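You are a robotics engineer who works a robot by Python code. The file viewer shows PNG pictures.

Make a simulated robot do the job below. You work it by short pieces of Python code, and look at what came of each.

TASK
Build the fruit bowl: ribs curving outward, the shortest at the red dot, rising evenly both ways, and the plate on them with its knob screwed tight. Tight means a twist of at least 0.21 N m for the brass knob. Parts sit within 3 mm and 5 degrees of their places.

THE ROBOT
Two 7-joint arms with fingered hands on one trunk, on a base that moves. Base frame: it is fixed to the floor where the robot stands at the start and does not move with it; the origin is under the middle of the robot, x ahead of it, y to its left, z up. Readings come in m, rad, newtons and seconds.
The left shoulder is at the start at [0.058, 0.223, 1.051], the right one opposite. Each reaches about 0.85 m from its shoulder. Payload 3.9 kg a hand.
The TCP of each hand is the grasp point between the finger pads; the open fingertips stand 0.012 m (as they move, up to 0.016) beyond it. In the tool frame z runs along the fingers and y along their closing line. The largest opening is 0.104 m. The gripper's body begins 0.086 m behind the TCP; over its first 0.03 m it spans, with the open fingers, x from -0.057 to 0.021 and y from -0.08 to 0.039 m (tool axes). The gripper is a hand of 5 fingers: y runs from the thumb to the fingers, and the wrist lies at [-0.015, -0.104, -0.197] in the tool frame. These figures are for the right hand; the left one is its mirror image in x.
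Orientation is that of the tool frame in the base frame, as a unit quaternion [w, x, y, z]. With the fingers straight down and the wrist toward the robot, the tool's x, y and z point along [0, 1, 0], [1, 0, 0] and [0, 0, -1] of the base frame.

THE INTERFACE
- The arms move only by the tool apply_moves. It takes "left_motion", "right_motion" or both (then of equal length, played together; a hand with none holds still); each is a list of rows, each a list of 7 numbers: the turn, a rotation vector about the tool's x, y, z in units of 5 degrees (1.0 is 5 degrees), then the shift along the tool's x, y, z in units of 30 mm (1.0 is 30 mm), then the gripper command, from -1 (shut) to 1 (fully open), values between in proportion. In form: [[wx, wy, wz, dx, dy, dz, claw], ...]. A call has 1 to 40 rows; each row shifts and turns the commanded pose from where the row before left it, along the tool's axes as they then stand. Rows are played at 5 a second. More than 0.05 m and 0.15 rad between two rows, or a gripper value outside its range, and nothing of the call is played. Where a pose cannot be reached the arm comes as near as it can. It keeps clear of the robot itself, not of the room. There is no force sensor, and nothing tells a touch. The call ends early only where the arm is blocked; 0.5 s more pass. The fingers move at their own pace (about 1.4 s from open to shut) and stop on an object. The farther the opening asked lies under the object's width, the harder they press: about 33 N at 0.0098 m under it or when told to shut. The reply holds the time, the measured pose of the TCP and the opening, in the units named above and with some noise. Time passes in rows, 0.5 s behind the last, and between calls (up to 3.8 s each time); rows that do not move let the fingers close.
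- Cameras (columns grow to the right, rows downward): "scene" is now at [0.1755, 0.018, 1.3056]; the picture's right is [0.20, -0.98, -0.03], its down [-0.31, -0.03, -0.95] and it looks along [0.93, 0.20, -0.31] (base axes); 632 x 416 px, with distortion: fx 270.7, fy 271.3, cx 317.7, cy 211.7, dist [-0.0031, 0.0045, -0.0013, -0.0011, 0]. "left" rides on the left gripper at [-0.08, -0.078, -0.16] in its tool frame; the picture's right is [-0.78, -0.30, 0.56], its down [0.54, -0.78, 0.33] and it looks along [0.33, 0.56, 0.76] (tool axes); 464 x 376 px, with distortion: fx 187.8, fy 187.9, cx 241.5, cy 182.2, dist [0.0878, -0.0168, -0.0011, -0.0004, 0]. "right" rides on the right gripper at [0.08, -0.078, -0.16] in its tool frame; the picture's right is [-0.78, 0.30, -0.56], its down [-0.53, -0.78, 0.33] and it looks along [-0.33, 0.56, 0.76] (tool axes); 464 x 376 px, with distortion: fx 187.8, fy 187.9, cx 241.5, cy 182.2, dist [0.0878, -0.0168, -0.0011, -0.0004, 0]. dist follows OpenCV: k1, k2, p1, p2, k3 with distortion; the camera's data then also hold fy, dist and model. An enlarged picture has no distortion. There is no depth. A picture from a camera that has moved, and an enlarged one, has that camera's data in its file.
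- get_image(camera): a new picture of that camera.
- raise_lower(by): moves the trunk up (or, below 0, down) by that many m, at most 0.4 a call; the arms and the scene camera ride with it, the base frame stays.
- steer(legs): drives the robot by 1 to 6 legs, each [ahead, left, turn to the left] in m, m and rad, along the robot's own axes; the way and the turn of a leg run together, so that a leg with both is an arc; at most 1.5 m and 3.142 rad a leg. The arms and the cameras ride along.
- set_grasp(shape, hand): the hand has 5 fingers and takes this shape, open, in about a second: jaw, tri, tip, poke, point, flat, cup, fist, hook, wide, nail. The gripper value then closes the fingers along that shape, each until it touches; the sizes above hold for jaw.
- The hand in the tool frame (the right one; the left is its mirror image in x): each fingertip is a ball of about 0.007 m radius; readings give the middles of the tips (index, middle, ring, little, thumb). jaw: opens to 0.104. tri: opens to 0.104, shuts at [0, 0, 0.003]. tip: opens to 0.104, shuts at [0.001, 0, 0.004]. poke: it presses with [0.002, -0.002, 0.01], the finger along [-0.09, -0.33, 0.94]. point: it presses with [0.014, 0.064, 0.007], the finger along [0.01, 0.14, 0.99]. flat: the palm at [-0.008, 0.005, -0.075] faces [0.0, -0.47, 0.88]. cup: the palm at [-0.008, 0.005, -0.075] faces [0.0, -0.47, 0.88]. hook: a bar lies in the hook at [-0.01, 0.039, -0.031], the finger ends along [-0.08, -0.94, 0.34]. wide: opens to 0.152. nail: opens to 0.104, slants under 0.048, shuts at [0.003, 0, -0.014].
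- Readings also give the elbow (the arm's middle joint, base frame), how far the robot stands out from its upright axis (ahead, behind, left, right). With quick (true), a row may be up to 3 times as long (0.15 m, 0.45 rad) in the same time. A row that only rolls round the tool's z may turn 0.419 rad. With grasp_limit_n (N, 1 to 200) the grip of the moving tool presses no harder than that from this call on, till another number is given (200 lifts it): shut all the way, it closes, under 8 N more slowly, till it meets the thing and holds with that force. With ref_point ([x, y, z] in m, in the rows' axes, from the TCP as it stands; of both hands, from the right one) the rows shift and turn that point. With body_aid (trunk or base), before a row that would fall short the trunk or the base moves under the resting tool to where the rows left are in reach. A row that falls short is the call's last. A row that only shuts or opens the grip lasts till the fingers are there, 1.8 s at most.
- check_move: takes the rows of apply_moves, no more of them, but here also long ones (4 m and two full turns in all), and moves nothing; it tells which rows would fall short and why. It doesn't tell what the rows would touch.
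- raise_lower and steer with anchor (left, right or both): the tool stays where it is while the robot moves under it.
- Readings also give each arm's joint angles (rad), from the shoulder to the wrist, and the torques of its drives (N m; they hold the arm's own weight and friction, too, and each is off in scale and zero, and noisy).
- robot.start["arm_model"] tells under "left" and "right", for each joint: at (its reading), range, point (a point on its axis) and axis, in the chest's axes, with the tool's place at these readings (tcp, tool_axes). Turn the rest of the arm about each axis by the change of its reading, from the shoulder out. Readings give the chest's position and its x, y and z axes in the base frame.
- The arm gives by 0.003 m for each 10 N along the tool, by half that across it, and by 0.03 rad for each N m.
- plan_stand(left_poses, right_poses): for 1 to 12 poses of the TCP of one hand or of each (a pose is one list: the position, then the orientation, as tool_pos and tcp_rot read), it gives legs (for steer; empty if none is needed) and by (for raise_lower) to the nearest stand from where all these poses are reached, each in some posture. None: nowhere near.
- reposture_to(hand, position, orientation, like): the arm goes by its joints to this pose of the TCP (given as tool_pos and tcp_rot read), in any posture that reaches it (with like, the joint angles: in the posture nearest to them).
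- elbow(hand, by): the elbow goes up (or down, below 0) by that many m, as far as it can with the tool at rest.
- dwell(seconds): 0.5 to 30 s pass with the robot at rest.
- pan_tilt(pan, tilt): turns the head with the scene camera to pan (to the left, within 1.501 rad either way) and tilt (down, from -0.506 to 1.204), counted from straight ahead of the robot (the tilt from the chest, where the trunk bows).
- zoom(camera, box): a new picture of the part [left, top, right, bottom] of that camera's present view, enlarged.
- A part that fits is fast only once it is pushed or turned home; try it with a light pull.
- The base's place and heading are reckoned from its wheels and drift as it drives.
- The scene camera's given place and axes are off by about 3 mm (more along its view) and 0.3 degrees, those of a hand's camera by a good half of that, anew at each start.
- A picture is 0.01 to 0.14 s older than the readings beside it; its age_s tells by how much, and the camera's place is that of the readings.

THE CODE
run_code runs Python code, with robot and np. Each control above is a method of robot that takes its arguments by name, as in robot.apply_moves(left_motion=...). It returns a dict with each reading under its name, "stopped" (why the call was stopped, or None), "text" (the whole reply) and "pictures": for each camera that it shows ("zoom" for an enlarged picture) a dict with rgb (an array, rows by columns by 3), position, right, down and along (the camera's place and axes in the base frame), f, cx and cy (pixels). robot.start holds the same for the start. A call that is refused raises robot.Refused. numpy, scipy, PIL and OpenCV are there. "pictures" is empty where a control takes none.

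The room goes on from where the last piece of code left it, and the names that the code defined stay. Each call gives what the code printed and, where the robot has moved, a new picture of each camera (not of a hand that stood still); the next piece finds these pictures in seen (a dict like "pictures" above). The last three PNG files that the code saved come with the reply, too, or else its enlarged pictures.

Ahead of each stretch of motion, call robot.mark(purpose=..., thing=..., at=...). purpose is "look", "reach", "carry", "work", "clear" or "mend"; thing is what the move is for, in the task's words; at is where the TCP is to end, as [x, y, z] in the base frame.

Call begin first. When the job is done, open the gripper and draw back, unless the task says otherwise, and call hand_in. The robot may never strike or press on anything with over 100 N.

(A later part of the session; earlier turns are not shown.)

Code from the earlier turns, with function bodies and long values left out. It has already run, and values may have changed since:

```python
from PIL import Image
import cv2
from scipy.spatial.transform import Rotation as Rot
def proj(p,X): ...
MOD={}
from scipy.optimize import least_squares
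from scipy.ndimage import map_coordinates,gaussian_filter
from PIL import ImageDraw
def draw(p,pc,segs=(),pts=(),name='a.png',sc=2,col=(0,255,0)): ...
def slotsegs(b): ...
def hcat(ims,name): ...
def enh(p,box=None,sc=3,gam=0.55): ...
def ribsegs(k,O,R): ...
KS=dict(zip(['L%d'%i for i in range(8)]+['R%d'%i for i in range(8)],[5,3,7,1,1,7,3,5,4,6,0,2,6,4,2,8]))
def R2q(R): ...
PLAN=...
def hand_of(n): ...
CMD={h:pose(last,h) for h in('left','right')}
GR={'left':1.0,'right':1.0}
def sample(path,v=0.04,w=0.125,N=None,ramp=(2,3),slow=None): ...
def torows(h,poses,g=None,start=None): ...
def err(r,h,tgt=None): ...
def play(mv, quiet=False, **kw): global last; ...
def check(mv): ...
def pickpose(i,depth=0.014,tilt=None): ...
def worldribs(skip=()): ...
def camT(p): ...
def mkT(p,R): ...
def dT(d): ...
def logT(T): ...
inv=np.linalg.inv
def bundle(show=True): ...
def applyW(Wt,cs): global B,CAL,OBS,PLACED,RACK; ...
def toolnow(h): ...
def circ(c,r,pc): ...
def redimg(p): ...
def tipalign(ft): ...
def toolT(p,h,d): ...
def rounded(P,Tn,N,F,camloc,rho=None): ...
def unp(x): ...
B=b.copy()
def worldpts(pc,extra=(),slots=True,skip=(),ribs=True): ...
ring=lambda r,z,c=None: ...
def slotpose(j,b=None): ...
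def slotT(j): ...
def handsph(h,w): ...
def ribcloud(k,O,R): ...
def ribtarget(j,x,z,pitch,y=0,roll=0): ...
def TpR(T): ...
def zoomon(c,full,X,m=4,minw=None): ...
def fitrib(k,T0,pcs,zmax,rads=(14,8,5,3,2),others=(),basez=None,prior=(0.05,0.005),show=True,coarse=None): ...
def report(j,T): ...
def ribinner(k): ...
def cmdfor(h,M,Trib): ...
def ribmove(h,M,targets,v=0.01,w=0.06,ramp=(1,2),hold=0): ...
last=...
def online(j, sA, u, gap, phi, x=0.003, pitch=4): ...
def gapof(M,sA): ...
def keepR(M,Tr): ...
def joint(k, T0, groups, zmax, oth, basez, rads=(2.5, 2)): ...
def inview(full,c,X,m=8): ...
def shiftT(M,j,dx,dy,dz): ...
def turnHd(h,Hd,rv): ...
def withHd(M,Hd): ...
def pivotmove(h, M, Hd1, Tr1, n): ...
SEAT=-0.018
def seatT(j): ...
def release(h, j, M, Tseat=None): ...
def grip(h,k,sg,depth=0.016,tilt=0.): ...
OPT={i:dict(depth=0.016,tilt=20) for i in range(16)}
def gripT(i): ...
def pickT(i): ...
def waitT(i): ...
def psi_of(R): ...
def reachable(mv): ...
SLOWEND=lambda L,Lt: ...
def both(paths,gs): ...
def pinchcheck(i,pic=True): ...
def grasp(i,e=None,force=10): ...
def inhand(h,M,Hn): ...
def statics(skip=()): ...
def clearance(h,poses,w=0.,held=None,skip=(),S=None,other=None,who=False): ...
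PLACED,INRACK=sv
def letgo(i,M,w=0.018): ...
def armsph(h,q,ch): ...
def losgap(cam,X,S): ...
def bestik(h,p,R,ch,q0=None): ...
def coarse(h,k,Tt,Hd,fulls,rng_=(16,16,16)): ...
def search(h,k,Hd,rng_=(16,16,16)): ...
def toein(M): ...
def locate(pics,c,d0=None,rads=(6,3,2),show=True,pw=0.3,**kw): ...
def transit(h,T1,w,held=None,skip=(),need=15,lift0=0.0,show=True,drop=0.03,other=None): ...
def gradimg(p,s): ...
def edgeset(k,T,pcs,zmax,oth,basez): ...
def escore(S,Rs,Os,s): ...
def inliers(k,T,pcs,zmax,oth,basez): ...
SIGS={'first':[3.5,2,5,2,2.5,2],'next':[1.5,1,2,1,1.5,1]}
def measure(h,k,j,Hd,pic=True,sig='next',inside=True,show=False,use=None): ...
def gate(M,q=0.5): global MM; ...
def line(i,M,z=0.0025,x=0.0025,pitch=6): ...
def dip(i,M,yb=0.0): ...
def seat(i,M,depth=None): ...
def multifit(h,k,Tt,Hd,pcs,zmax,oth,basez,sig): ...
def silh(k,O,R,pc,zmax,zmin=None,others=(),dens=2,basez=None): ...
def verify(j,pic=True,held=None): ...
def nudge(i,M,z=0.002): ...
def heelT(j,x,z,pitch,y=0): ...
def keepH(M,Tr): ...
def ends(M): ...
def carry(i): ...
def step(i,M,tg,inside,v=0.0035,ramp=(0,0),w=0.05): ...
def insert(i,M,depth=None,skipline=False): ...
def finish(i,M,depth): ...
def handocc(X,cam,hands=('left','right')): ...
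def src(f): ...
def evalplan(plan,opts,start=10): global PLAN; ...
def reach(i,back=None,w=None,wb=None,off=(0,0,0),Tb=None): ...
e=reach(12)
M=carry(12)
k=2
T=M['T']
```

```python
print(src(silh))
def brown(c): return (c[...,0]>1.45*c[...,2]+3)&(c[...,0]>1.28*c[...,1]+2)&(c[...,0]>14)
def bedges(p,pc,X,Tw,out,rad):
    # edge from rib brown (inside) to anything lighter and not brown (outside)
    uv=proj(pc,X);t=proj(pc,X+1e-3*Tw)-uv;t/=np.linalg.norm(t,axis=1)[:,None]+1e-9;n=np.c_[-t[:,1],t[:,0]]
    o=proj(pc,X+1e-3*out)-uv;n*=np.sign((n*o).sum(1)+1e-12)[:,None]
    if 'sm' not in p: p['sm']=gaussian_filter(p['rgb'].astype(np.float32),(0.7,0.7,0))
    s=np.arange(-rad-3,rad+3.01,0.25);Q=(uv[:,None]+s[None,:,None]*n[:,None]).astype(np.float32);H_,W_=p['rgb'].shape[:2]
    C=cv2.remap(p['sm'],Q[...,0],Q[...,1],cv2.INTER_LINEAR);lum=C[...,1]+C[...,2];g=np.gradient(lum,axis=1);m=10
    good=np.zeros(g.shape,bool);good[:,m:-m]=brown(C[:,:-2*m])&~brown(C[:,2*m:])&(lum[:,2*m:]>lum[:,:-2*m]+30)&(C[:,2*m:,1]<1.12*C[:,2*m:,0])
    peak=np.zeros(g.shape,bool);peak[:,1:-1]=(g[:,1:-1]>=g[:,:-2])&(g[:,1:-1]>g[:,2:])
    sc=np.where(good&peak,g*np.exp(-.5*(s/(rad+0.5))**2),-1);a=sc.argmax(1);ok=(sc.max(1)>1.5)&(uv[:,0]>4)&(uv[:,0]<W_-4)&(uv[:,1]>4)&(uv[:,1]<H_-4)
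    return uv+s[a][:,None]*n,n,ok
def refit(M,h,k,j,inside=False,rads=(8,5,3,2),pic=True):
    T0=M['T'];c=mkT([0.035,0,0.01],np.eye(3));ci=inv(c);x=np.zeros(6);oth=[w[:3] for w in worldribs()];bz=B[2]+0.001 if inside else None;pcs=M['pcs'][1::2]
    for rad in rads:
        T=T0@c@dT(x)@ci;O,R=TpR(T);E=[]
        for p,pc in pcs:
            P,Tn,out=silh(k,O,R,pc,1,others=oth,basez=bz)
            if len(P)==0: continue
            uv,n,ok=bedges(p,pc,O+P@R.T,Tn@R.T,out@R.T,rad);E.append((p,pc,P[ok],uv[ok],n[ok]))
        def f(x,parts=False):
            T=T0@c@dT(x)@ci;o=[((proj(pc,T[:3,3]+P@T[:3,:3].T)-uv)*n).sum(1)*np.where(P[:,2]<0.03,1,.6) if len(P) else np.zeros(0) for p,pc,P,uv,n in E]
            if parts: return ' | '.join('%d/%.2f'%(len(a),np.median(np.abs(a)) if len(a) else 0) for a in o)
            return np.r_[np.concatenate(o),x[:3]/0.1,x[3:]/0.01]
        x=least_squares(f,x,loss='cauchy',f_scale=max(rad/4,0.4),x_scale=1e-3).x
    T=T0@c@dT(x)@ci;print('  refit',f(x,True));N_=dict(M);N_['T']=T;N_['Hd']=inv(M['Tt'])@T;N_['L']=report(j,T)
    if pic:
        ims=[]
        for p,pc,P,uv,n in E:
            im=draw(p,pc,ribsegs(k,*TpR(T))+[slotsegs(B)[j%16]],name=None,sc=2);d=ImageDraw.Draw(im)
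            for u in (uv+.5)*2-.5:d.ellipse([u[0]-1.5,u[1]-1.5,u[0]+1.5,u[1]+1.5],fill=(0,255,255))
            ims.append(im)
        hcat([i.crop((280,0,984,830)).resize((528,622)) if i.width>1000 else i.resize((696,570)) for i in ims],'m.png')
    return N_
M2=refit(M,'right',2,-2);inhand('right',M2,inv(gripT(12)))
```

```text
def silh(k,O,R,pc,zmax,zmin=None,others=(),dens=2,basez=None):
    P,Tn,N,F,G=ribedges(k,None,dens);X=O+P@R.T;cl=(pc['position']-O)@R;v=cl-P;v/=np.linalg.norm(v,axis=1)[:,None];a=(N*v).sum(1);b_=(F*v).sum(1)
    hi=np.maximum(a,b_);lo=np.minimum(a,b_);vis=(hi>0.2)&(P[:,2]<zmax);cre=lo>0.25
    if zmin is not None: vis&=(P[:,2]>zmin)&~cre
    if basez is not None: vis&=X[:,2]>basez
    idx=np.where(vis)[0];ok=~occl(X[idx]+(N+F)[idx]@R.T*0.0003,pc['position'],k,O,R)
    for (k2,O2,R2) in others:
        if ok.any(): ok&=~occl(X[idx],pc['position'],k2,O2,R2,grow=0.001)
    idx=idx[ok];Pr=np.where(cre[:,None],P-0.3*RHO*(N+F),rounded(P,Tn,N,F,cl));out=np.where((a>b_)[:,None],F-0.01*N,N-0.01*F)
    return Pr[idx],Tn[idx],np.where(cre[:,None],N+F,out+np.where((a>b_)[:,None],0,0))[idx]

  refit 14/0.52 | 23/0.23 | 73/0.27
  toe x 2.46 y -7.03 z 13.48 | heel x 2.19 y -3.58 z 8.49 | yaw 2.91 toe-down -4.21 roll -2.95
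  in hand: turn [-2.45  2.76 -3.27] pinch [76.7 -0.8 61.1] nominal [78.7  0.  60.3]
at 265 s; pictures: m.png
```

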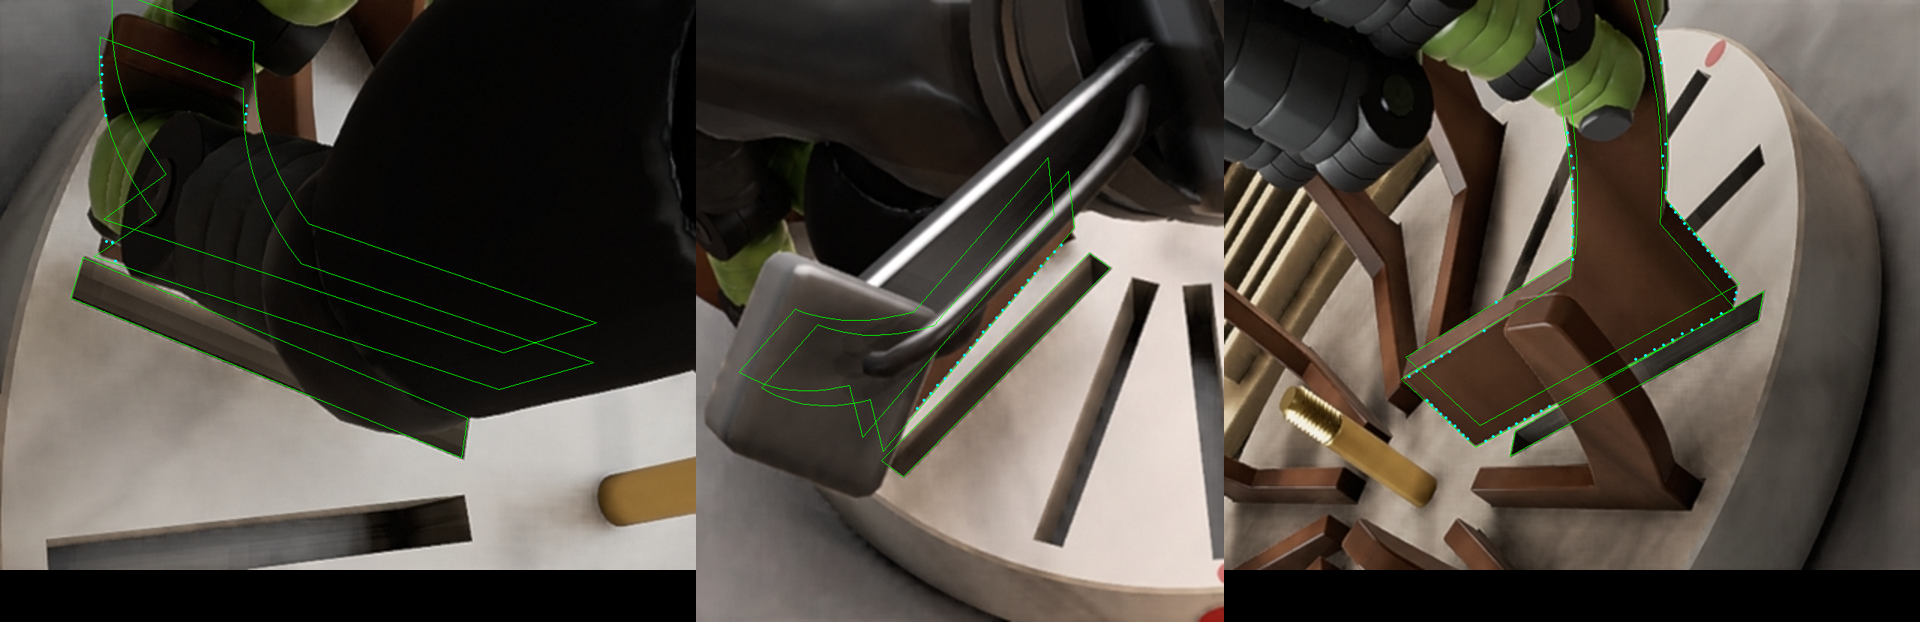

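```python
M=step(12,M2,[heelT(-2,-0.0025,0.003,6)],False,v=0.008,ramp=(1,2)); M2=refit(M,'right',2,-2);inhand('right',M2,inv(gripT(12)))
```

```text
clear [20 18 17 16]
right n 4 t 266.4 err [-0.3  0.8 -1. ] [ 0.05 -0.27  0.1 ] w 0.0001 q [1.665, 0.258, -2.056, 1.899, 0.747, -0.703, 1.37] chest 1.1918 None
  starts [0.56, 0.27, 0.56, 0.56, 0.24]
  joint 90/0.11 1/0.10 | 22/0.21 1/0.09 | 125/0.12 33/0.18 | 87/0.26 35/0.29 | 302/0.15 96/0.17 | 68/0.17 98/0.20
  toe x -1.83 y -0.10 z 10.97 | heel x -2.19 y -0.20 z 3.98 | yaw -0.08 toe-down -5.90 roll -1.03
  quality 0.57 tool-cmd [-0.3  0.7 -0.5] [ 0.15 -0.2   0.13]
  in hand: turn [-3.1  2.9 -3.3] pinch [76.6 -1.3 60.6] nominal [78.7  0.  60.3]
  refit 14/0.29 | 11/0.15 | 73/0.19
  toe x -1.82 y -0.20 z 10.88 | heel x -2.17 y -0.16 z 3.98 | yaw 0.04 toe-down -5.83 roll -1.13
  in hand: turn [-3.18  2.99 -3.43] pinch [76.7 -1.5 60.6] nominal [78.7  0.  60.3]
at 266 s; pictures: scene, right, m.png
```

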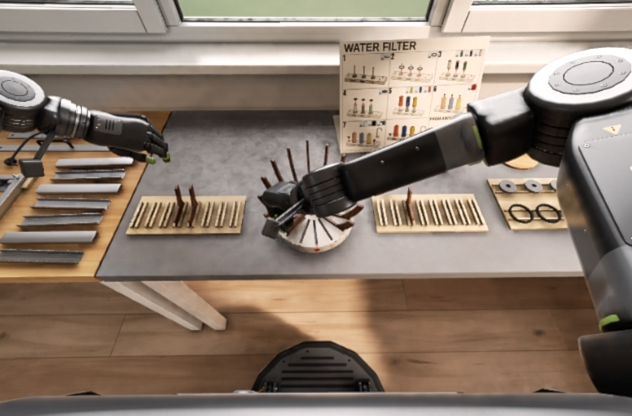

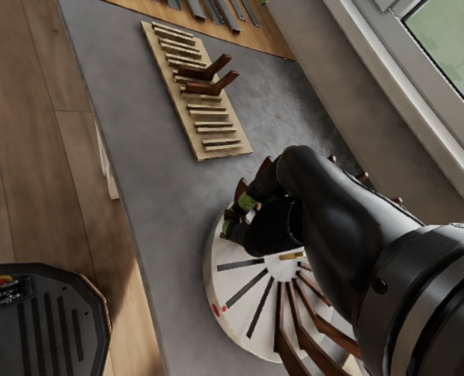

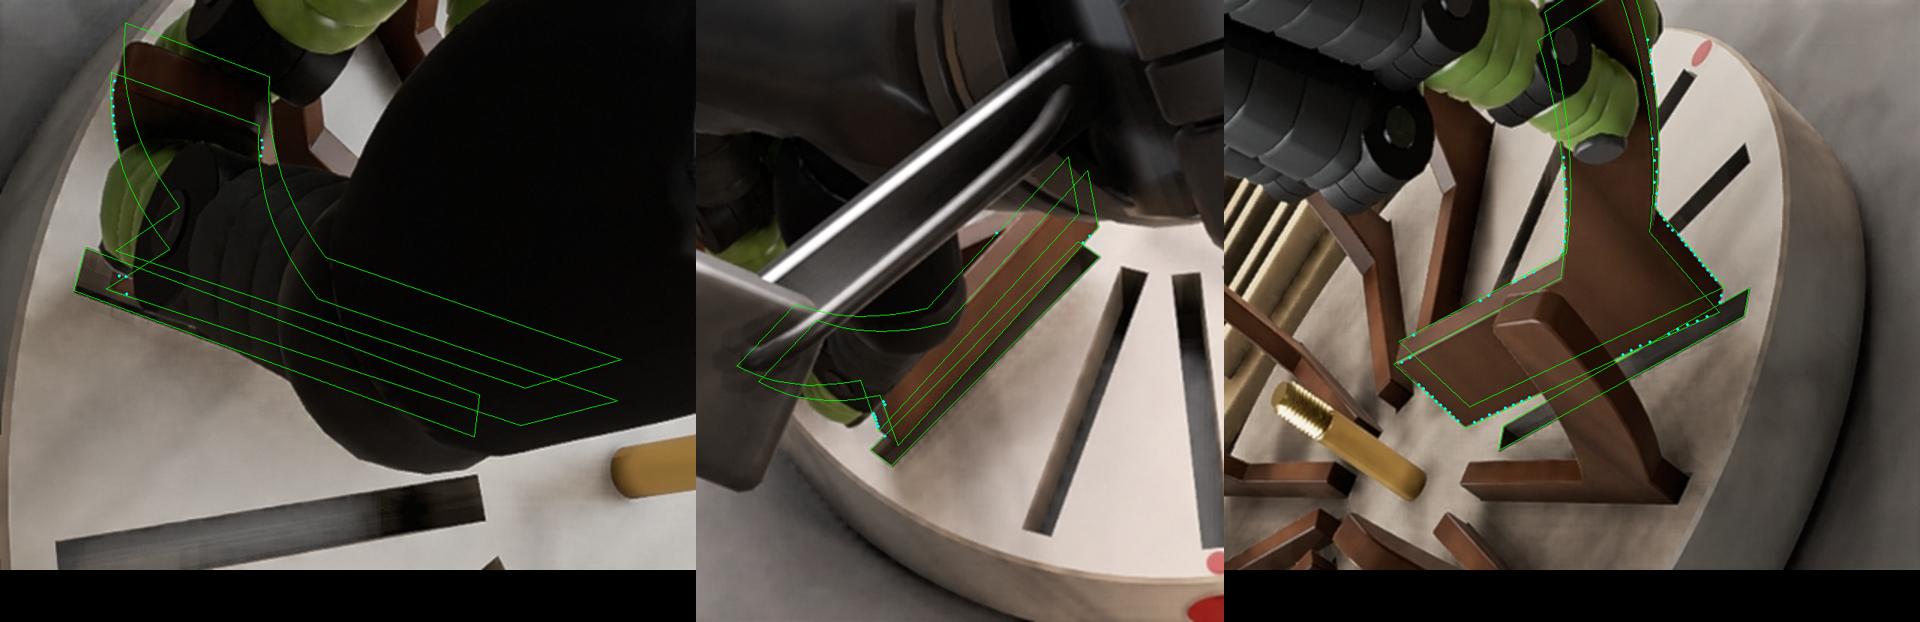

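```python
M=insert(12,M,skipline=True); print(ends(M))
```

```text
clear [15 14 13 14 14]
right n 5 t 267.8 err [ 0.2  1.1 -0.5] [ 0.05 -0.27  0.1 ] w 0.0001 q [1.641, 0.251, -2.054, 1.89, 0.721, -0.71, 1.379] chest 1.1918 None
  starts [0.49, 0.24, 0.5, 0.49, 0.47]
  joint 84/0.12 0/0.00 | 17/0.11 0/0.00 | 98/0.18 8/0.43 | 67/0.22 9/0.48 | 298/0.16 72/0.22 | 63/0.14 70/0.23
  toe x -0.46 y 1.24 z 2.97 | heel x -0.94 y 1.46 z -5.08 | yaw 0.19 toe-down -6.80 roll -0.61
  quality 0.47 tool-cmd [ 0.6  0.6 -0.5] [ 0.18 -0.24  0.19]
  in hand: turn [-2.68  1.98 -3.47] pinch [77.4 -3.  62. ] nominal [78.7  0.  60.3]
HEEL NOT IN
(array([-0.00045668,  0.00123904,  0.00296598]), array([-0.00093516,  0.00146471, -0.00508309]))
at 268 s; pictures: scene, right, m.png
```

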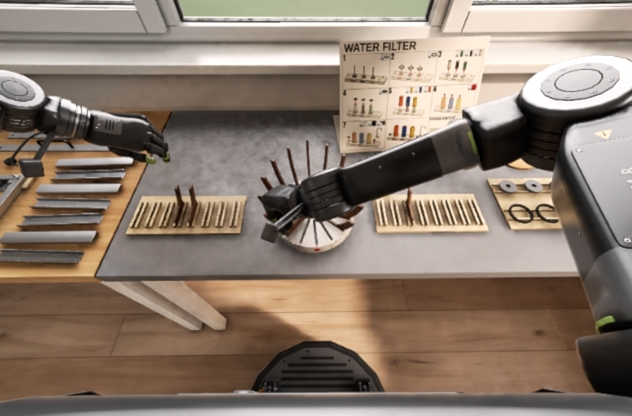

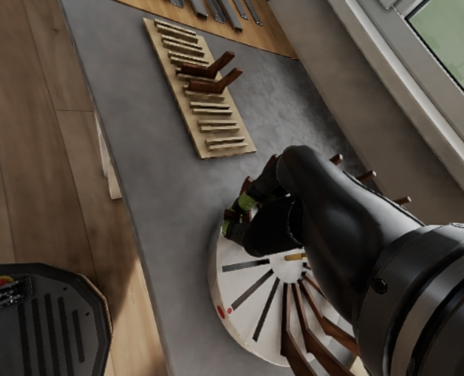

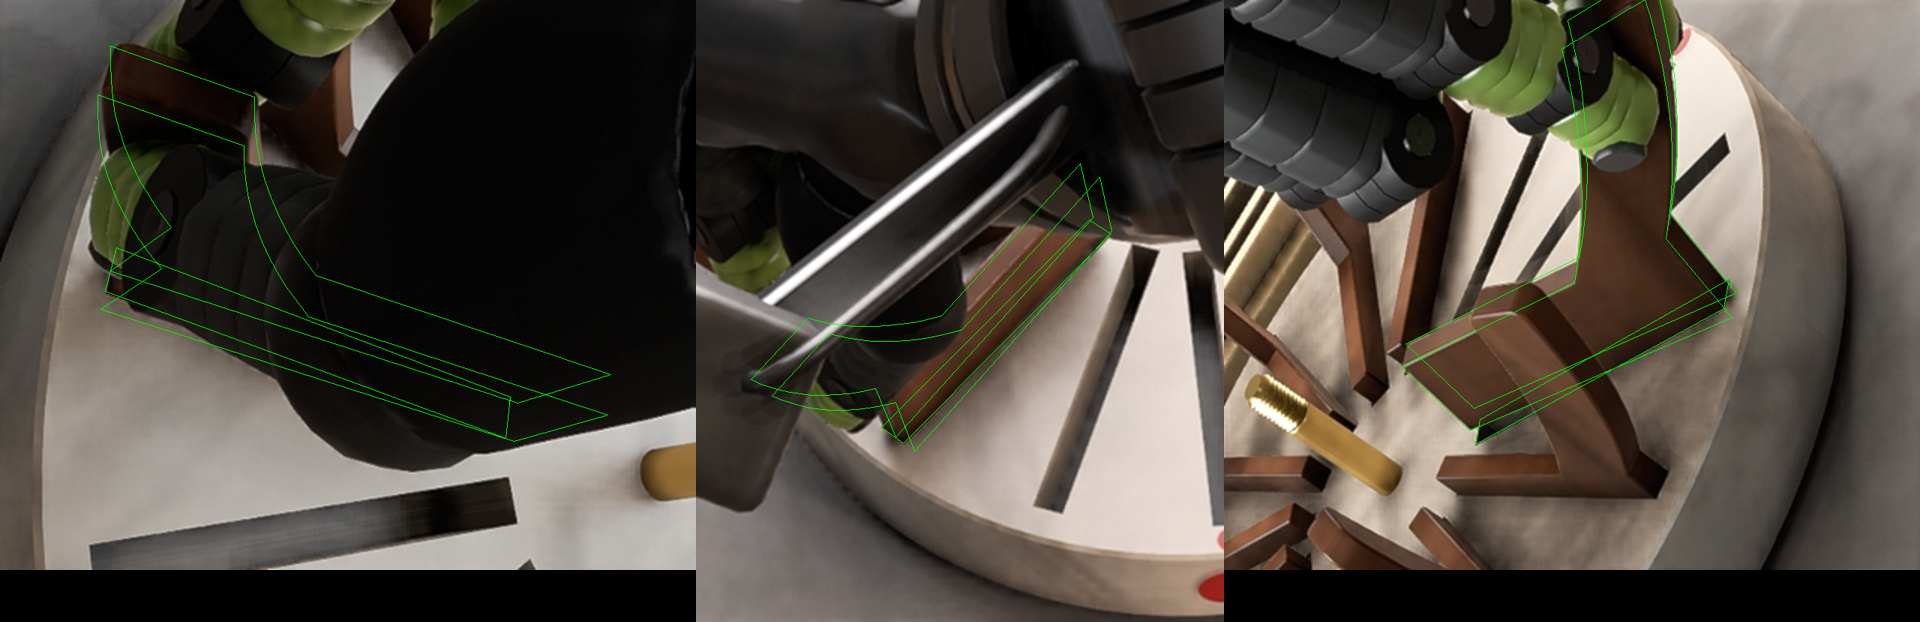

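```python
Mp=withHd(M,M['Hfree']);Mp['L']=report(-2,Mp['T']);M2=refit(Mp,'right',2,-2,inside=True,rads=(4,3,2));inhand('right',M2,inv(gripT(12)))
```

```text
toe x 1.31 y -0.68 z 2.93 | heel x 0.95 y -0.71 z -4.06 | yaw -0.02 toe-down -5.90 roll -1.08
  refit 12/0.16 | 8/0.43 | 60/0.19
  toe x 0.97 y -0.18 z 3.06 | heel x 0.60 y -0.35 z -3.94 | yaw -0.14 toe-down -5.91 roll -1.83
  in hand: turn [-3.85  2.94 -3.35] pinch [77.  -2.4 60.5] nominal [78.7  0.  60.3]
at 268 s; pictures: m.png
```

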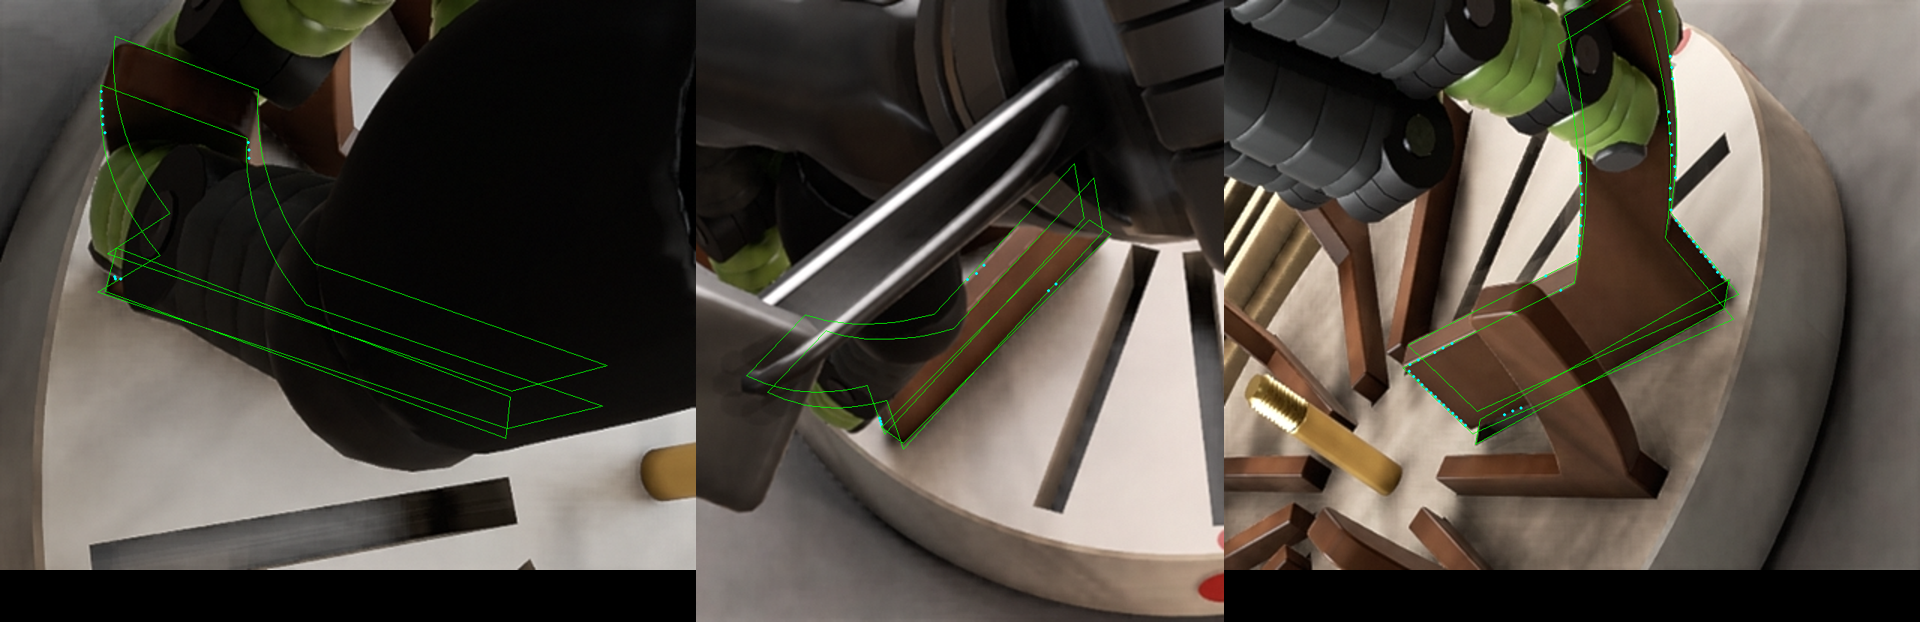

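```python
M=finish(12,M2,SEAT-0.0004); print(ends(M))
```

```text
clear [13 11  8  7  4]
right n 5 t 269.2 err [ 1.1  0.6 -0. ] [-0.23 -0.3  -0.03] w 0.0001 q [1.635, 0.271, -2.093, 1.822, 0.82, -0.565, 1.326] chest 1.1917 None
  starts [0.62, 0.4, 0.64, 0.62, 0.4]
  joint 75/0.13 0/0.00 | 24/0.54 0/0.00 | 155/0.16 12/0.10 | 82/0.23 11/0.08 | 264/0.16 46/0.24 | 74/0.16 46/0.21
  toe x -1.33 y 1.30 z -17.30 | heel x -1.34 y 1.58 z -18.06 | yaw 0.23 toe-down -0.64 roll 2.22
  quality 0.62 tool-cmd [ 0.7 -0.1 -0.1] [-0.14 -0.24 -0.08]
  in hand: turn [-1.07  2.37 -3.34] pinch [76.8 -0.3 60.8] nominal [78.7  0.  60.3]
  clear [ 1  1  3  6 16]
right n 5 t 270.6 err [-0.3  0.8  1.1] [-0.23 -0.3  -0.03] w 0.0192 q [1.719, 0.286, -2.073, 1.873, 0.916, -0.583, 1.297] chest 1.1917 None
  joint 155/0.12 49/0.07 | 324/0.15 85/0.15 | 67/0.10 28/0.12
  toe x 0.24 y -0.32 z -18.23 | heel x 0.24 y 0.12 z -18.30 | yaw 0.38 toe-down -0.06 roll 0.60
DONE 12
(array([-0.00133453,  0.00130431, -0.01730175]), array([-0.00133927,  0.00157552, -0.01805694]))
at 271 s; pictures: scene, right, m.png, v.png
```

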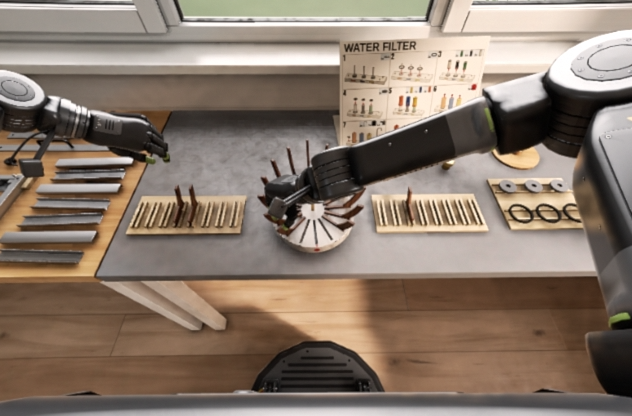

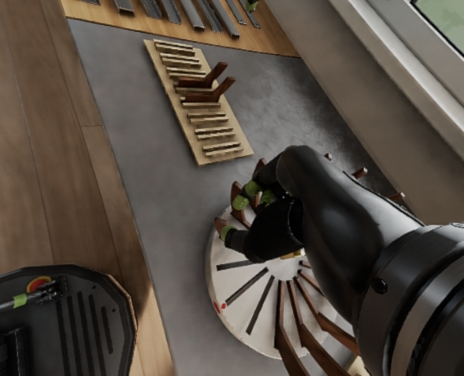

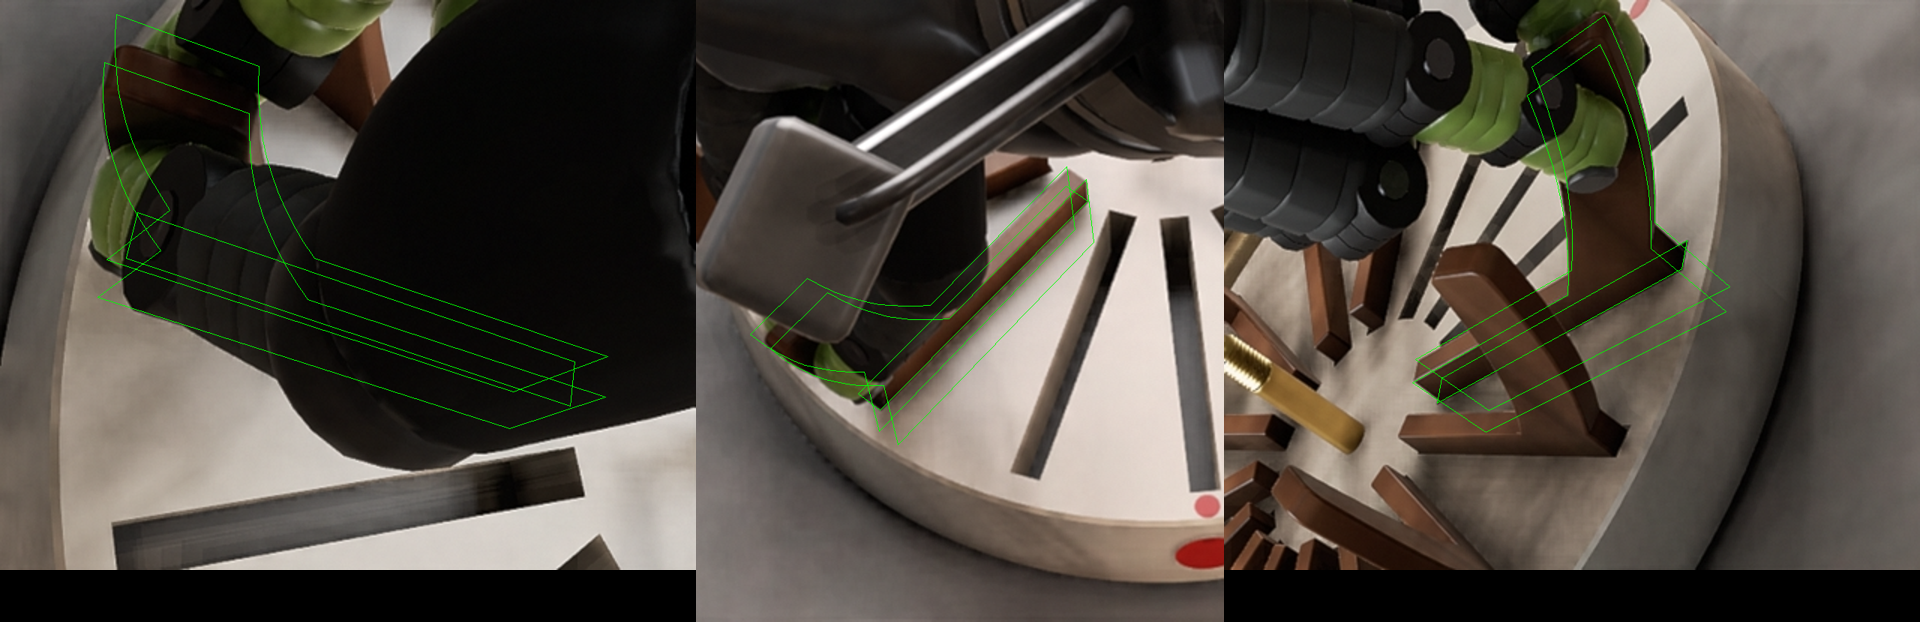

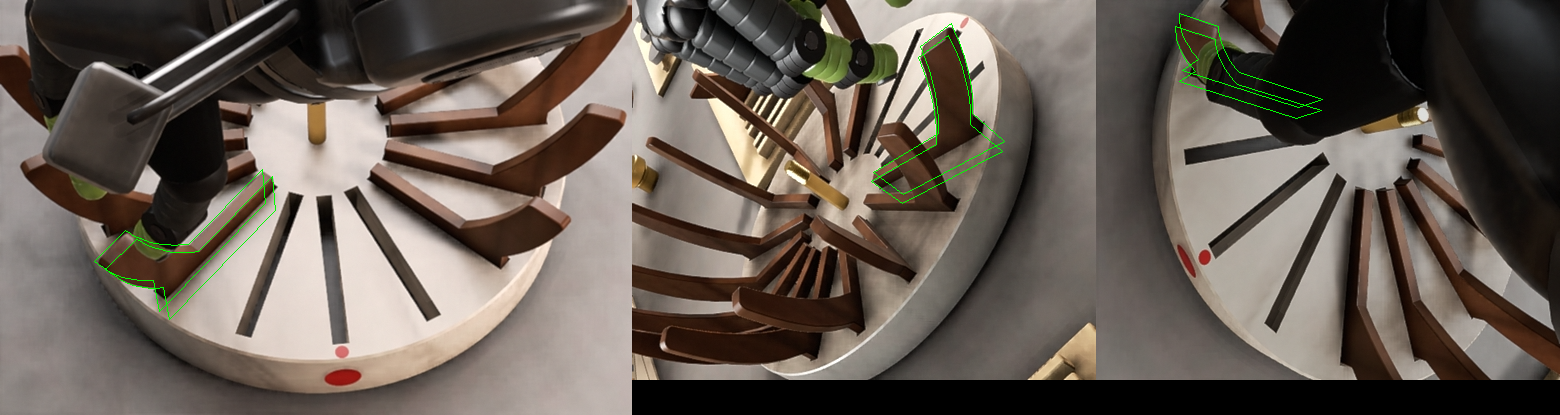

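```python
plan3=PLAN[:13]+[('R2',0,'B'),('L3',-1,'B'),('L4',1,'A')]
evalplan(plan3,[(0.012,35),(0.012,28),(0.012,20),(0.012,10)],start=13)
print({h:(MOD[h]['rng'].round(2).tolist()) for h in MOD}); print(last['right_joint angles'],last['left_joint angles'])
```

```text
13 R2 0 B
    0.012 35 pick 85 seat -13 open -13 marg 0.4 None 0.02 psi 91 -84
    0.012 28 pick 85 seat 7 open 7 marg 0.4 0.02 0.12 psi 90 -84
    0.012 20 pick 85 seat 23 open 20 marg 0.4 0.12 0.12 psi 90 -85
    0.012 10 pick 85 seat 26 open 23 marg 0.4 0.12 None psi 89 -86
14 L3 -1 B
    0.012 35 pick -2 seat 4 open 0 marg 0.4 0.12 0.12 psi -89 74
    0.012 28 pick -2 seat 7 open 1 marg 0.4 0.12 0.12 psi -88 75
    0.012 20 pick -3 seat 7 open 1 marg 0.4 0.12 0.12 psi -87 75
    0.012 10 pick -3 seat 6 open 1 marg 0.4 0.12 0.02 psi -86 76
15 L4 1 A
    0.012 35 pick 80 seat 7 open 1 marg 0.12 0.4 0.4 psi 96 -56
    0.012 28 pick 83 seat 6 open 1 marg 0.12 0.4 0.4 psi 96 -56
    0.012 20 pick 88 seat 6 open 1 marg 0.12 0.4 0.4 psi 96 -57
    0.012 10 pick 93 seat 7 open 1 marg 0.25 0.4 0.4 psi 95 -57
{'left': [[-1.15, 2.97], [-0.4, 2.57], [-2.57, 2.57], [0.03, 2.51], [-2.86, 2.86], [-2.01, 2.01], [-3.0, 3.0]], 'right': [[-1.15, 2.97], [-0.4, 2.57], [-2.57, 2.57], [0.03, 2.51], [-2.86, 2.86], [-2.01, 2.01], [-3.0, 3.0]]}
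[1.719, 0.286, -2.073, 1.873, 0.916, -0.583, 1.297] [1.611, 1.164, -1.782, 1.37, 2.391, -0.986, -1.737]
at 271 s; pictures: none, as the robot has not moved
```

```python
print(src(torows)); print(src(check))
PLAN[:]=plan3;OPT[13]=dict(depth=0.013,tilt=21);OPT[14]=dict(depth=0.012,tilt=24);OPT[15]=dict(depth=0.013,tilt=10)
def dry(i,w=0.021):
    n,j,sg=PLAN[i];h=hand_of(n);c0=CMD[h];k=KS[n];Hd=inv(gripT(i));had=n in INRACK
    try:
        p1=transit(h,pickT(i),w,drop=0.035);a=sample(p1,N=8,ramp=(0,0));CMD[h]=a[-1];INRACK.discard(n)
        p2=transit(h,heelT(j,-0.003,0.011,6.5)@inv(Hd),0,(k,Hd),need=18,lift0=0.03,drop=0.025);b=sample(p2,N=24,ramp=(0,0))
        c=[TpR(heelT(j,0.0016,-0.004,6)@inv(Hd)),TpR(heelT(j,0.0016,-0.004,9)@inv(Hd)),TpR(seatT(j)@inv(Hd)),TpR(heelT(j,0,-0.018,3)@inv(Hd)),TpR(mkT([0,0,.035],np.eye(3))@seatT(j)@inv(Hd))]
    finally:
        CMD[h]=c0
        if had: INRACK.add(n)
    rows=[];p0,R0=c0
    for p,R in a+b+c:
        rows.append([*map(float,np.degrees(Rot.from_matrix(R0.T@R).as_rotvec())/5),*map(float,R0.T@(p-p0)/0.03),float(GR[h])]);p0,R0=p,R
    r=robot.check_move(**{h+'_motion':rows});print(r['text'])
dry(13)
```

```text
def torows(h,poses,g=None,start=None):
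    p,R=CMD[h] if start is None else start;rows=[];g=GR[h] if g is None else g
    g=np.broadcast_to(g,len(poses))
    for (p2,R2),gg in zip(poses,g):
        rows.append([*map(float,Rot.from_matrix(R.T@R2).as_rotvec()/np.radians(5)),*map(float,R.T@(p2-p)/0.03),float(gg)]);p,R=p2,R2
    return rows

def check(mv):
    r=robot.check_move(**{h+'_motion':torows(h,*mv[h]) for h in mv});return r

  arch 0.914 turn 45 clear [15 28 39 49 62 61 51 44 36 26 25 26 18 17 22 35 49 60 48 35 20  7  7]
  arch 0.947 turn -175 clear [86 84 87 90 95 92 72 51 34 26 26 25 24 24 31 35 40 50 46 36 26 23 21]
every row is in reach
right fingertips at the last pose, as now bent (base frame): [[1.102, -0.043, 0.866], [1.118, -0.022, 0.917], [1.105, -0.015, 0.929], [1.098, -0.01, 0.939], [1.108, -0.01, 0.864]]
at 271 s; pictures: scene
```

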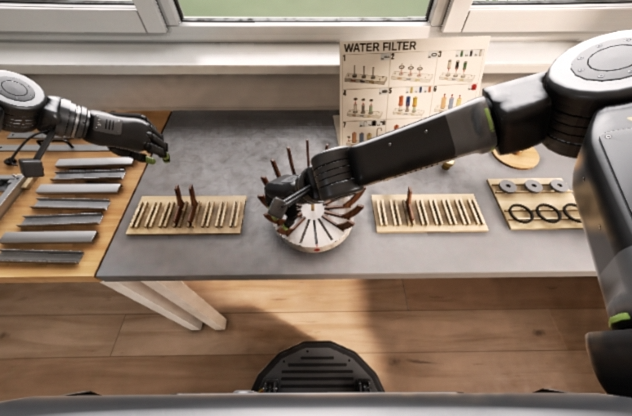

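```python
e=reach(13); print(e)
```

```text
arch 0.914 turn 45 clear [15 28 39 49 62 61 51 44 36 26 25 26 18 17 22 35 49 60 48 35 20  7  7]
right n 15 t 274.1 err [-1.5  1.7  0.7] [-0.15 -0.02 -0.24] w 0.0197 q [1.337, 0.984, -1.752, 1.482, 2.278, -0.618, -1.695] chest 1.1885 None
  right n 420 med 0.19 [-0.11 -0.02 -0.01] [0.9 0.5 1.6]
  pinch error (rib frame mm) [-1.6  0.9 -0.2] tips [[0.0002, 0.0171, 0.0042], [0.0004, -0.0185, 0.0029]]
[-0.00155997  0.00093455 -0.00015487]
at 274 s; pictures: scene, right, p.png
```

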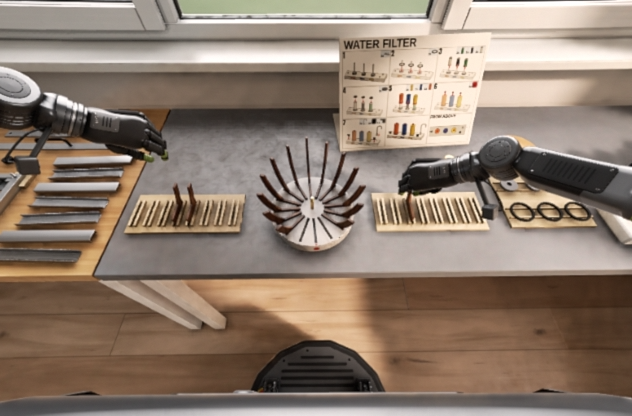

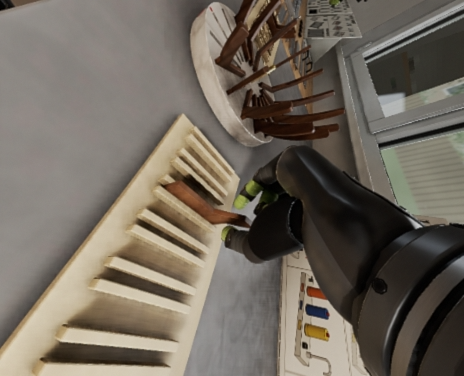

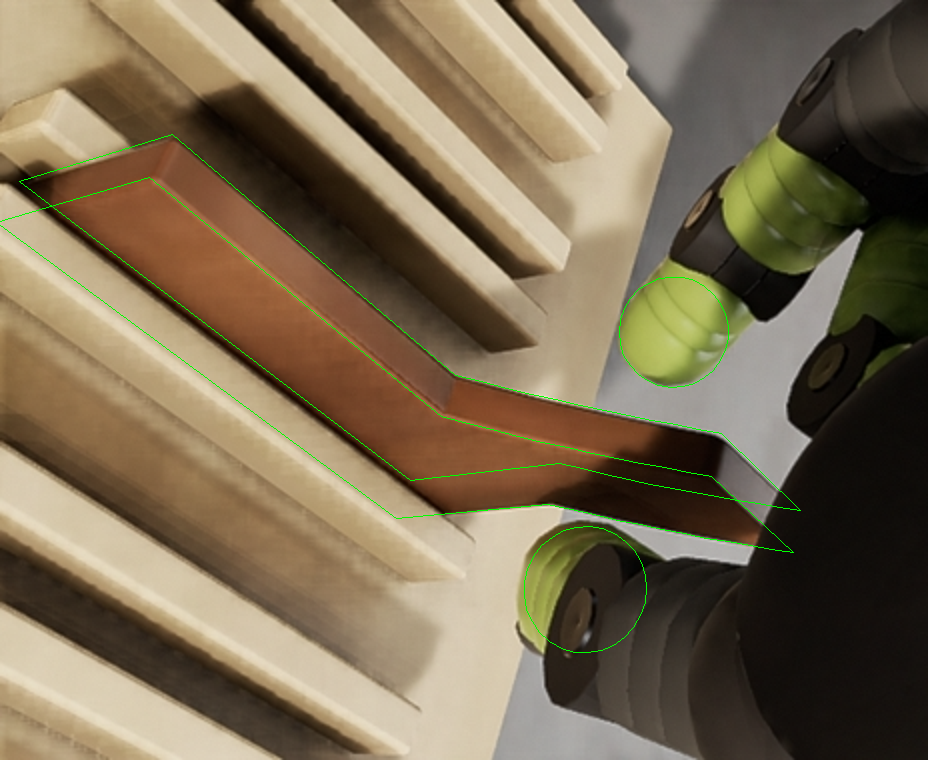

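```python
grasp(13,e); M=carry(13); print(ends(M))
```

```text
right n 2 t 275.7 err [-0.8  1.5  1.3] [-0.15 -0.02 -0.24] w 0.0006 q [1.337, 0.984, -1.749, 1.477, 2.279, -0.623, -1.696] chest 1.1886 None
  tips [0.001, 0.0063, 0.004] [0.0003, -0.0091, 0.0027]
  arch 0.947 turn -175 clear [87 86 88 92 96 93 73 52 34 26 26 26 24 24 31 35 40 50 46 36 26 23 21]
right n 32 t 282.6 err [-0.6  0.7 -1. ] [-0.16  0.07  0.09] w 0.0 q [1.496, -0.157, -1.911, 1.225, 1.611, -2.004, 2.819] chest 1.1885 None
  tips [0.0013, 0.0064, 0.0051] [0.0003, -0.0091, 0.0027]
  starts [0.67, 0.64, 0.66, 0.67, 0.66]
  joint 180/0.20 97/0.16 | 49/0.56 117/0.25 | 173/0.19 25/0.10 | 95/0.21 25/0.18 | 406/0.16 105/0.19 | 144/0.18 104/0.18
  toe x -1.17 y -1.35 z 12.68 | heel x -1.25 y -1.60 z 9.37 | yaw -0.21 toe-down -2.79 roll -1.82
  quality 0.68 tool-cmd [ 1.2  1.4 -0.5] [-0.19  0.13  0.03]
  in hand: turn [ 1.83 -3.64 -0.73] pinch [67.  -1.3 40.4] nominal [67.2  0.  39.5]
(array([-0.00116906, -0.00135011,  0.01267939]), array([-0.00125024, -0.0015972 ,  0.00936704]))
at 283 s; pictures: scene, right, m.png
```

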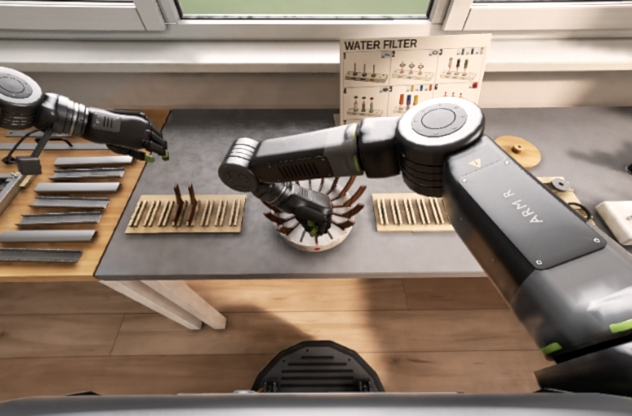

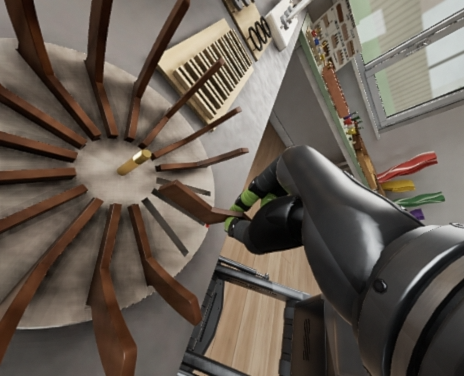

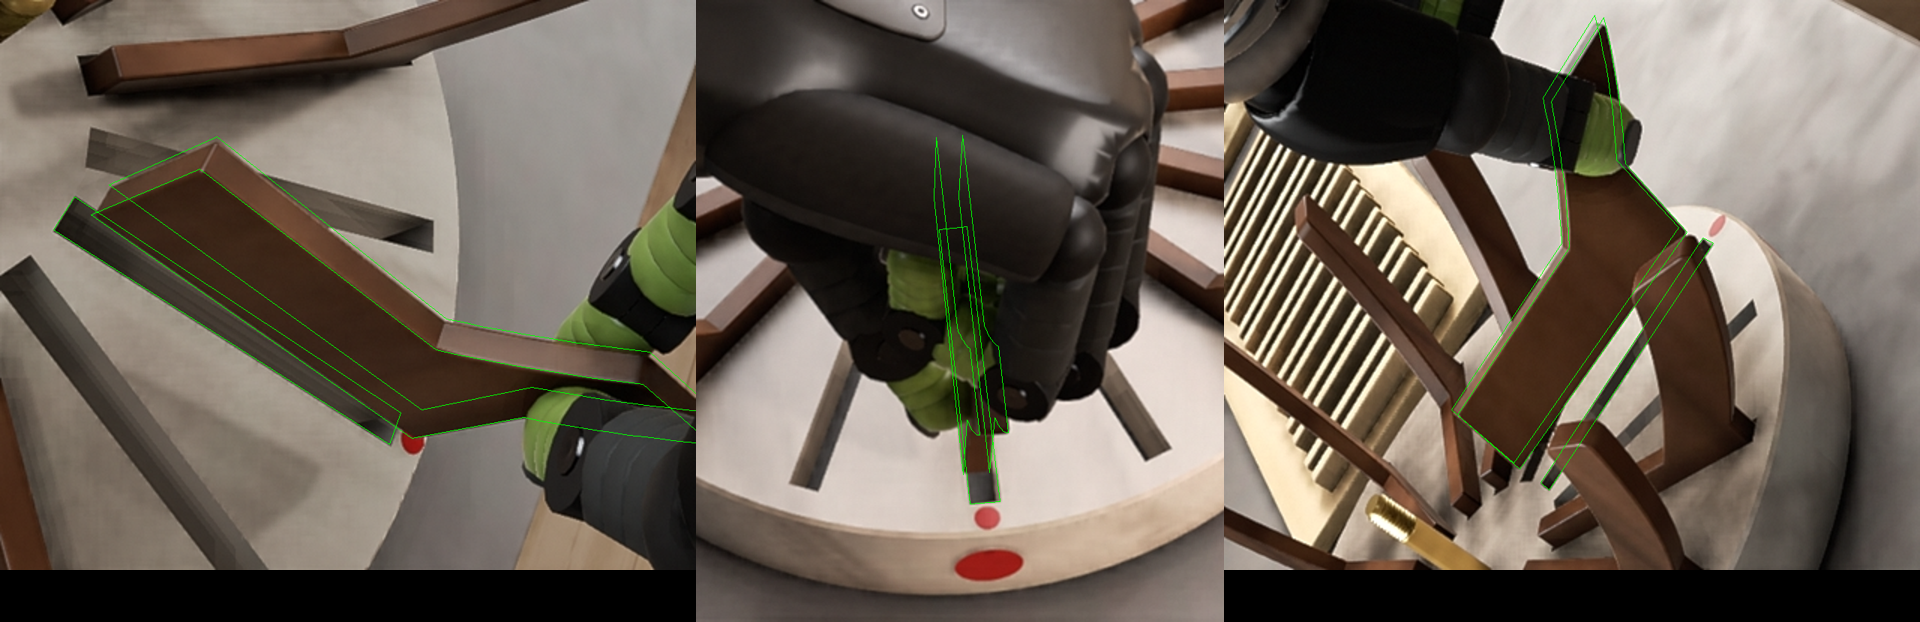

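```python
def step(i,M,tg,inside,v=0.0035,ramp=(0,0),w=0.05):
    n,j,sg=PLAN[i];h=hand_of(n);k=KS[n];ps=ribmove(h,M,tg,v=v,w=w,ramp=ramp);print('  clear',clearance(h,ps,0.002)[0]);reachable({h:(ps,None)})
    play({h:(ps,None)});M2=measure(h,k,j,M['Hd'],inside=inside);inhand(h,M2,inv(gripT(i)));M2['Hfree']=M['Hd'] if inside else M2['Hd'];return gate(M2,0.42)
ps=ribmove('right',M,[heelT(0,-0.0025,0.003,6),heelT(0,0.0016,-0.004,6),heelT(0,0.0009,-0.0075,2.5),heelT(0,0.0002,-0.0184,0)],v=0.01,ramp=(0,0));print(clearance('right',ps,0.002))
reachable({'right':(ps,None)})
M=insert(13,M); print(ends(M))
```

```text
(array([36, 34, 32, 30, 28, 25, 23]), array([], dtype=int64), 14)
  clear [37 35 34]
right n 3 t 283.7 err [-0.3 -0.3  0.3] [ 0.04  0.1  -0.07] w 0.0 q [1.489, -0.169, -1.932, 1.244, 1.583, -1.997, 2.878] chest 1.1885 None
  starts [0.67, 0.65, 0.67, 0.67, 0.67]
  joint 186/0.20 104/0.24 | 47/0.77 117/0.27 | 134/0.19 19/0.09 | 82/0.20 19/0.20 | 405/0.16 95/0.20 | 132/0.19 95/0.11
  toe x -2.64 y 0.04 z 10.32 | heel x -3.00 y -0.01 z 3.28 | yaw -0.04 toe-down -5.94 roll -0.18
  quality 0.67 tool-cmd [ 1.8  1.2 -0.2] [-0.04  0.16 -0.05]
  in hand: turn [ 1.85 -3.64 -0.78] pinch [67.  -1.3 40.4] nominal [67.2  0.  39.5]
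  clear [33 32 31 31 32]
right n 5 t 285.1 err [-1.6  0.3  1.3] [ 0.02 -0.02 -0.18] w 0.0 q [1.452, -0.159, -1.915, 1.26, 1.55, -2.009, 2.899] chest 1.19 None
  starts [0.72, 0.7, 0.72, 0.72, 0.72]
  joint 172/0.19 97/0.19 | 41/0.71 110/0.21 | 109/0.17 7/0.10 | 71/0.18 7/0.16 | 402/0.15 88/0.19 | 130/0.17 89/0.14
  toe x 1.68 y 0.54 z 9.85 | heel x 0.58 y 0.28 z -2.35 | yaw -0.22 toe-down -10.34 roll -0.49
  quality 0.73 tool-cmd [-0.2  0.9  0.8] [-0.    0.24 -0.14]
  in hand: turn [ 2.35  0.81 -0.36] pinch [66.9 -1.1 40.2] nominal [67.2  0.  39.5]
  clear [29 26 24 22 21]
right n 5 t 286.5 err [-0.5  0.7  1.2] [-0.19 -0.16  0.13] w 0.0 q [1.407, -0.209, -1.934, 1.087, 1.546, -2.019, 2.733] chest 1.19 None
  starts [0.73, 0.69, 0.73, 0.74, 0.74]
  joint 178/0.15 60/0.10 | 41/0.77 60/0.35 | 108/0.13 4/0.26 | 76/0.15 3/0.23 | 349/0.19 47/0.10 | 99/0.17 46/0.12
  toe x -1.16 y -0.83 z -17.03 | heel x -1.18 y -1.03 z -18.28 | yaw -0.17 toe-down -1.05 roll -0.99
  quality 0.74 tool-cmd [0.5 1.5 0.6] [-0.12 -0.02  0.13]
  in hand: turn [ 3.01 -2.93 -0.64] pinch [67.1 -1.7 40. ] nominal [67.2  0.  39.5]
  clear [ 6  6  5  5 14]
right n 5 t 288.9 err [-1.3 -0.1 -1.7] [-0.2  -0.29  0.15] w 0.0175 q [1.515, -0.199, -1.965, 1.155, 1.663, -2.012, 2.756] chest 1.1903 None
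  joint 187/0.12 22/0.35 | 413/0.16 79/0.09 | 179/0.13 88/0.07
  toe x -1.15 y 0.56 z -18.07 | heel x -1.15 y 0.89 z -18.52 | yaw 0.27 toe-down -0.38 roll 0.53
DONE 13
(array([-0.00116415, -0.00082945, -0.01703324]), array([-0.00117579, -0.00102666, -0.01827565]))
at 289 s; pictures: scene, right, m.png, v.png
```

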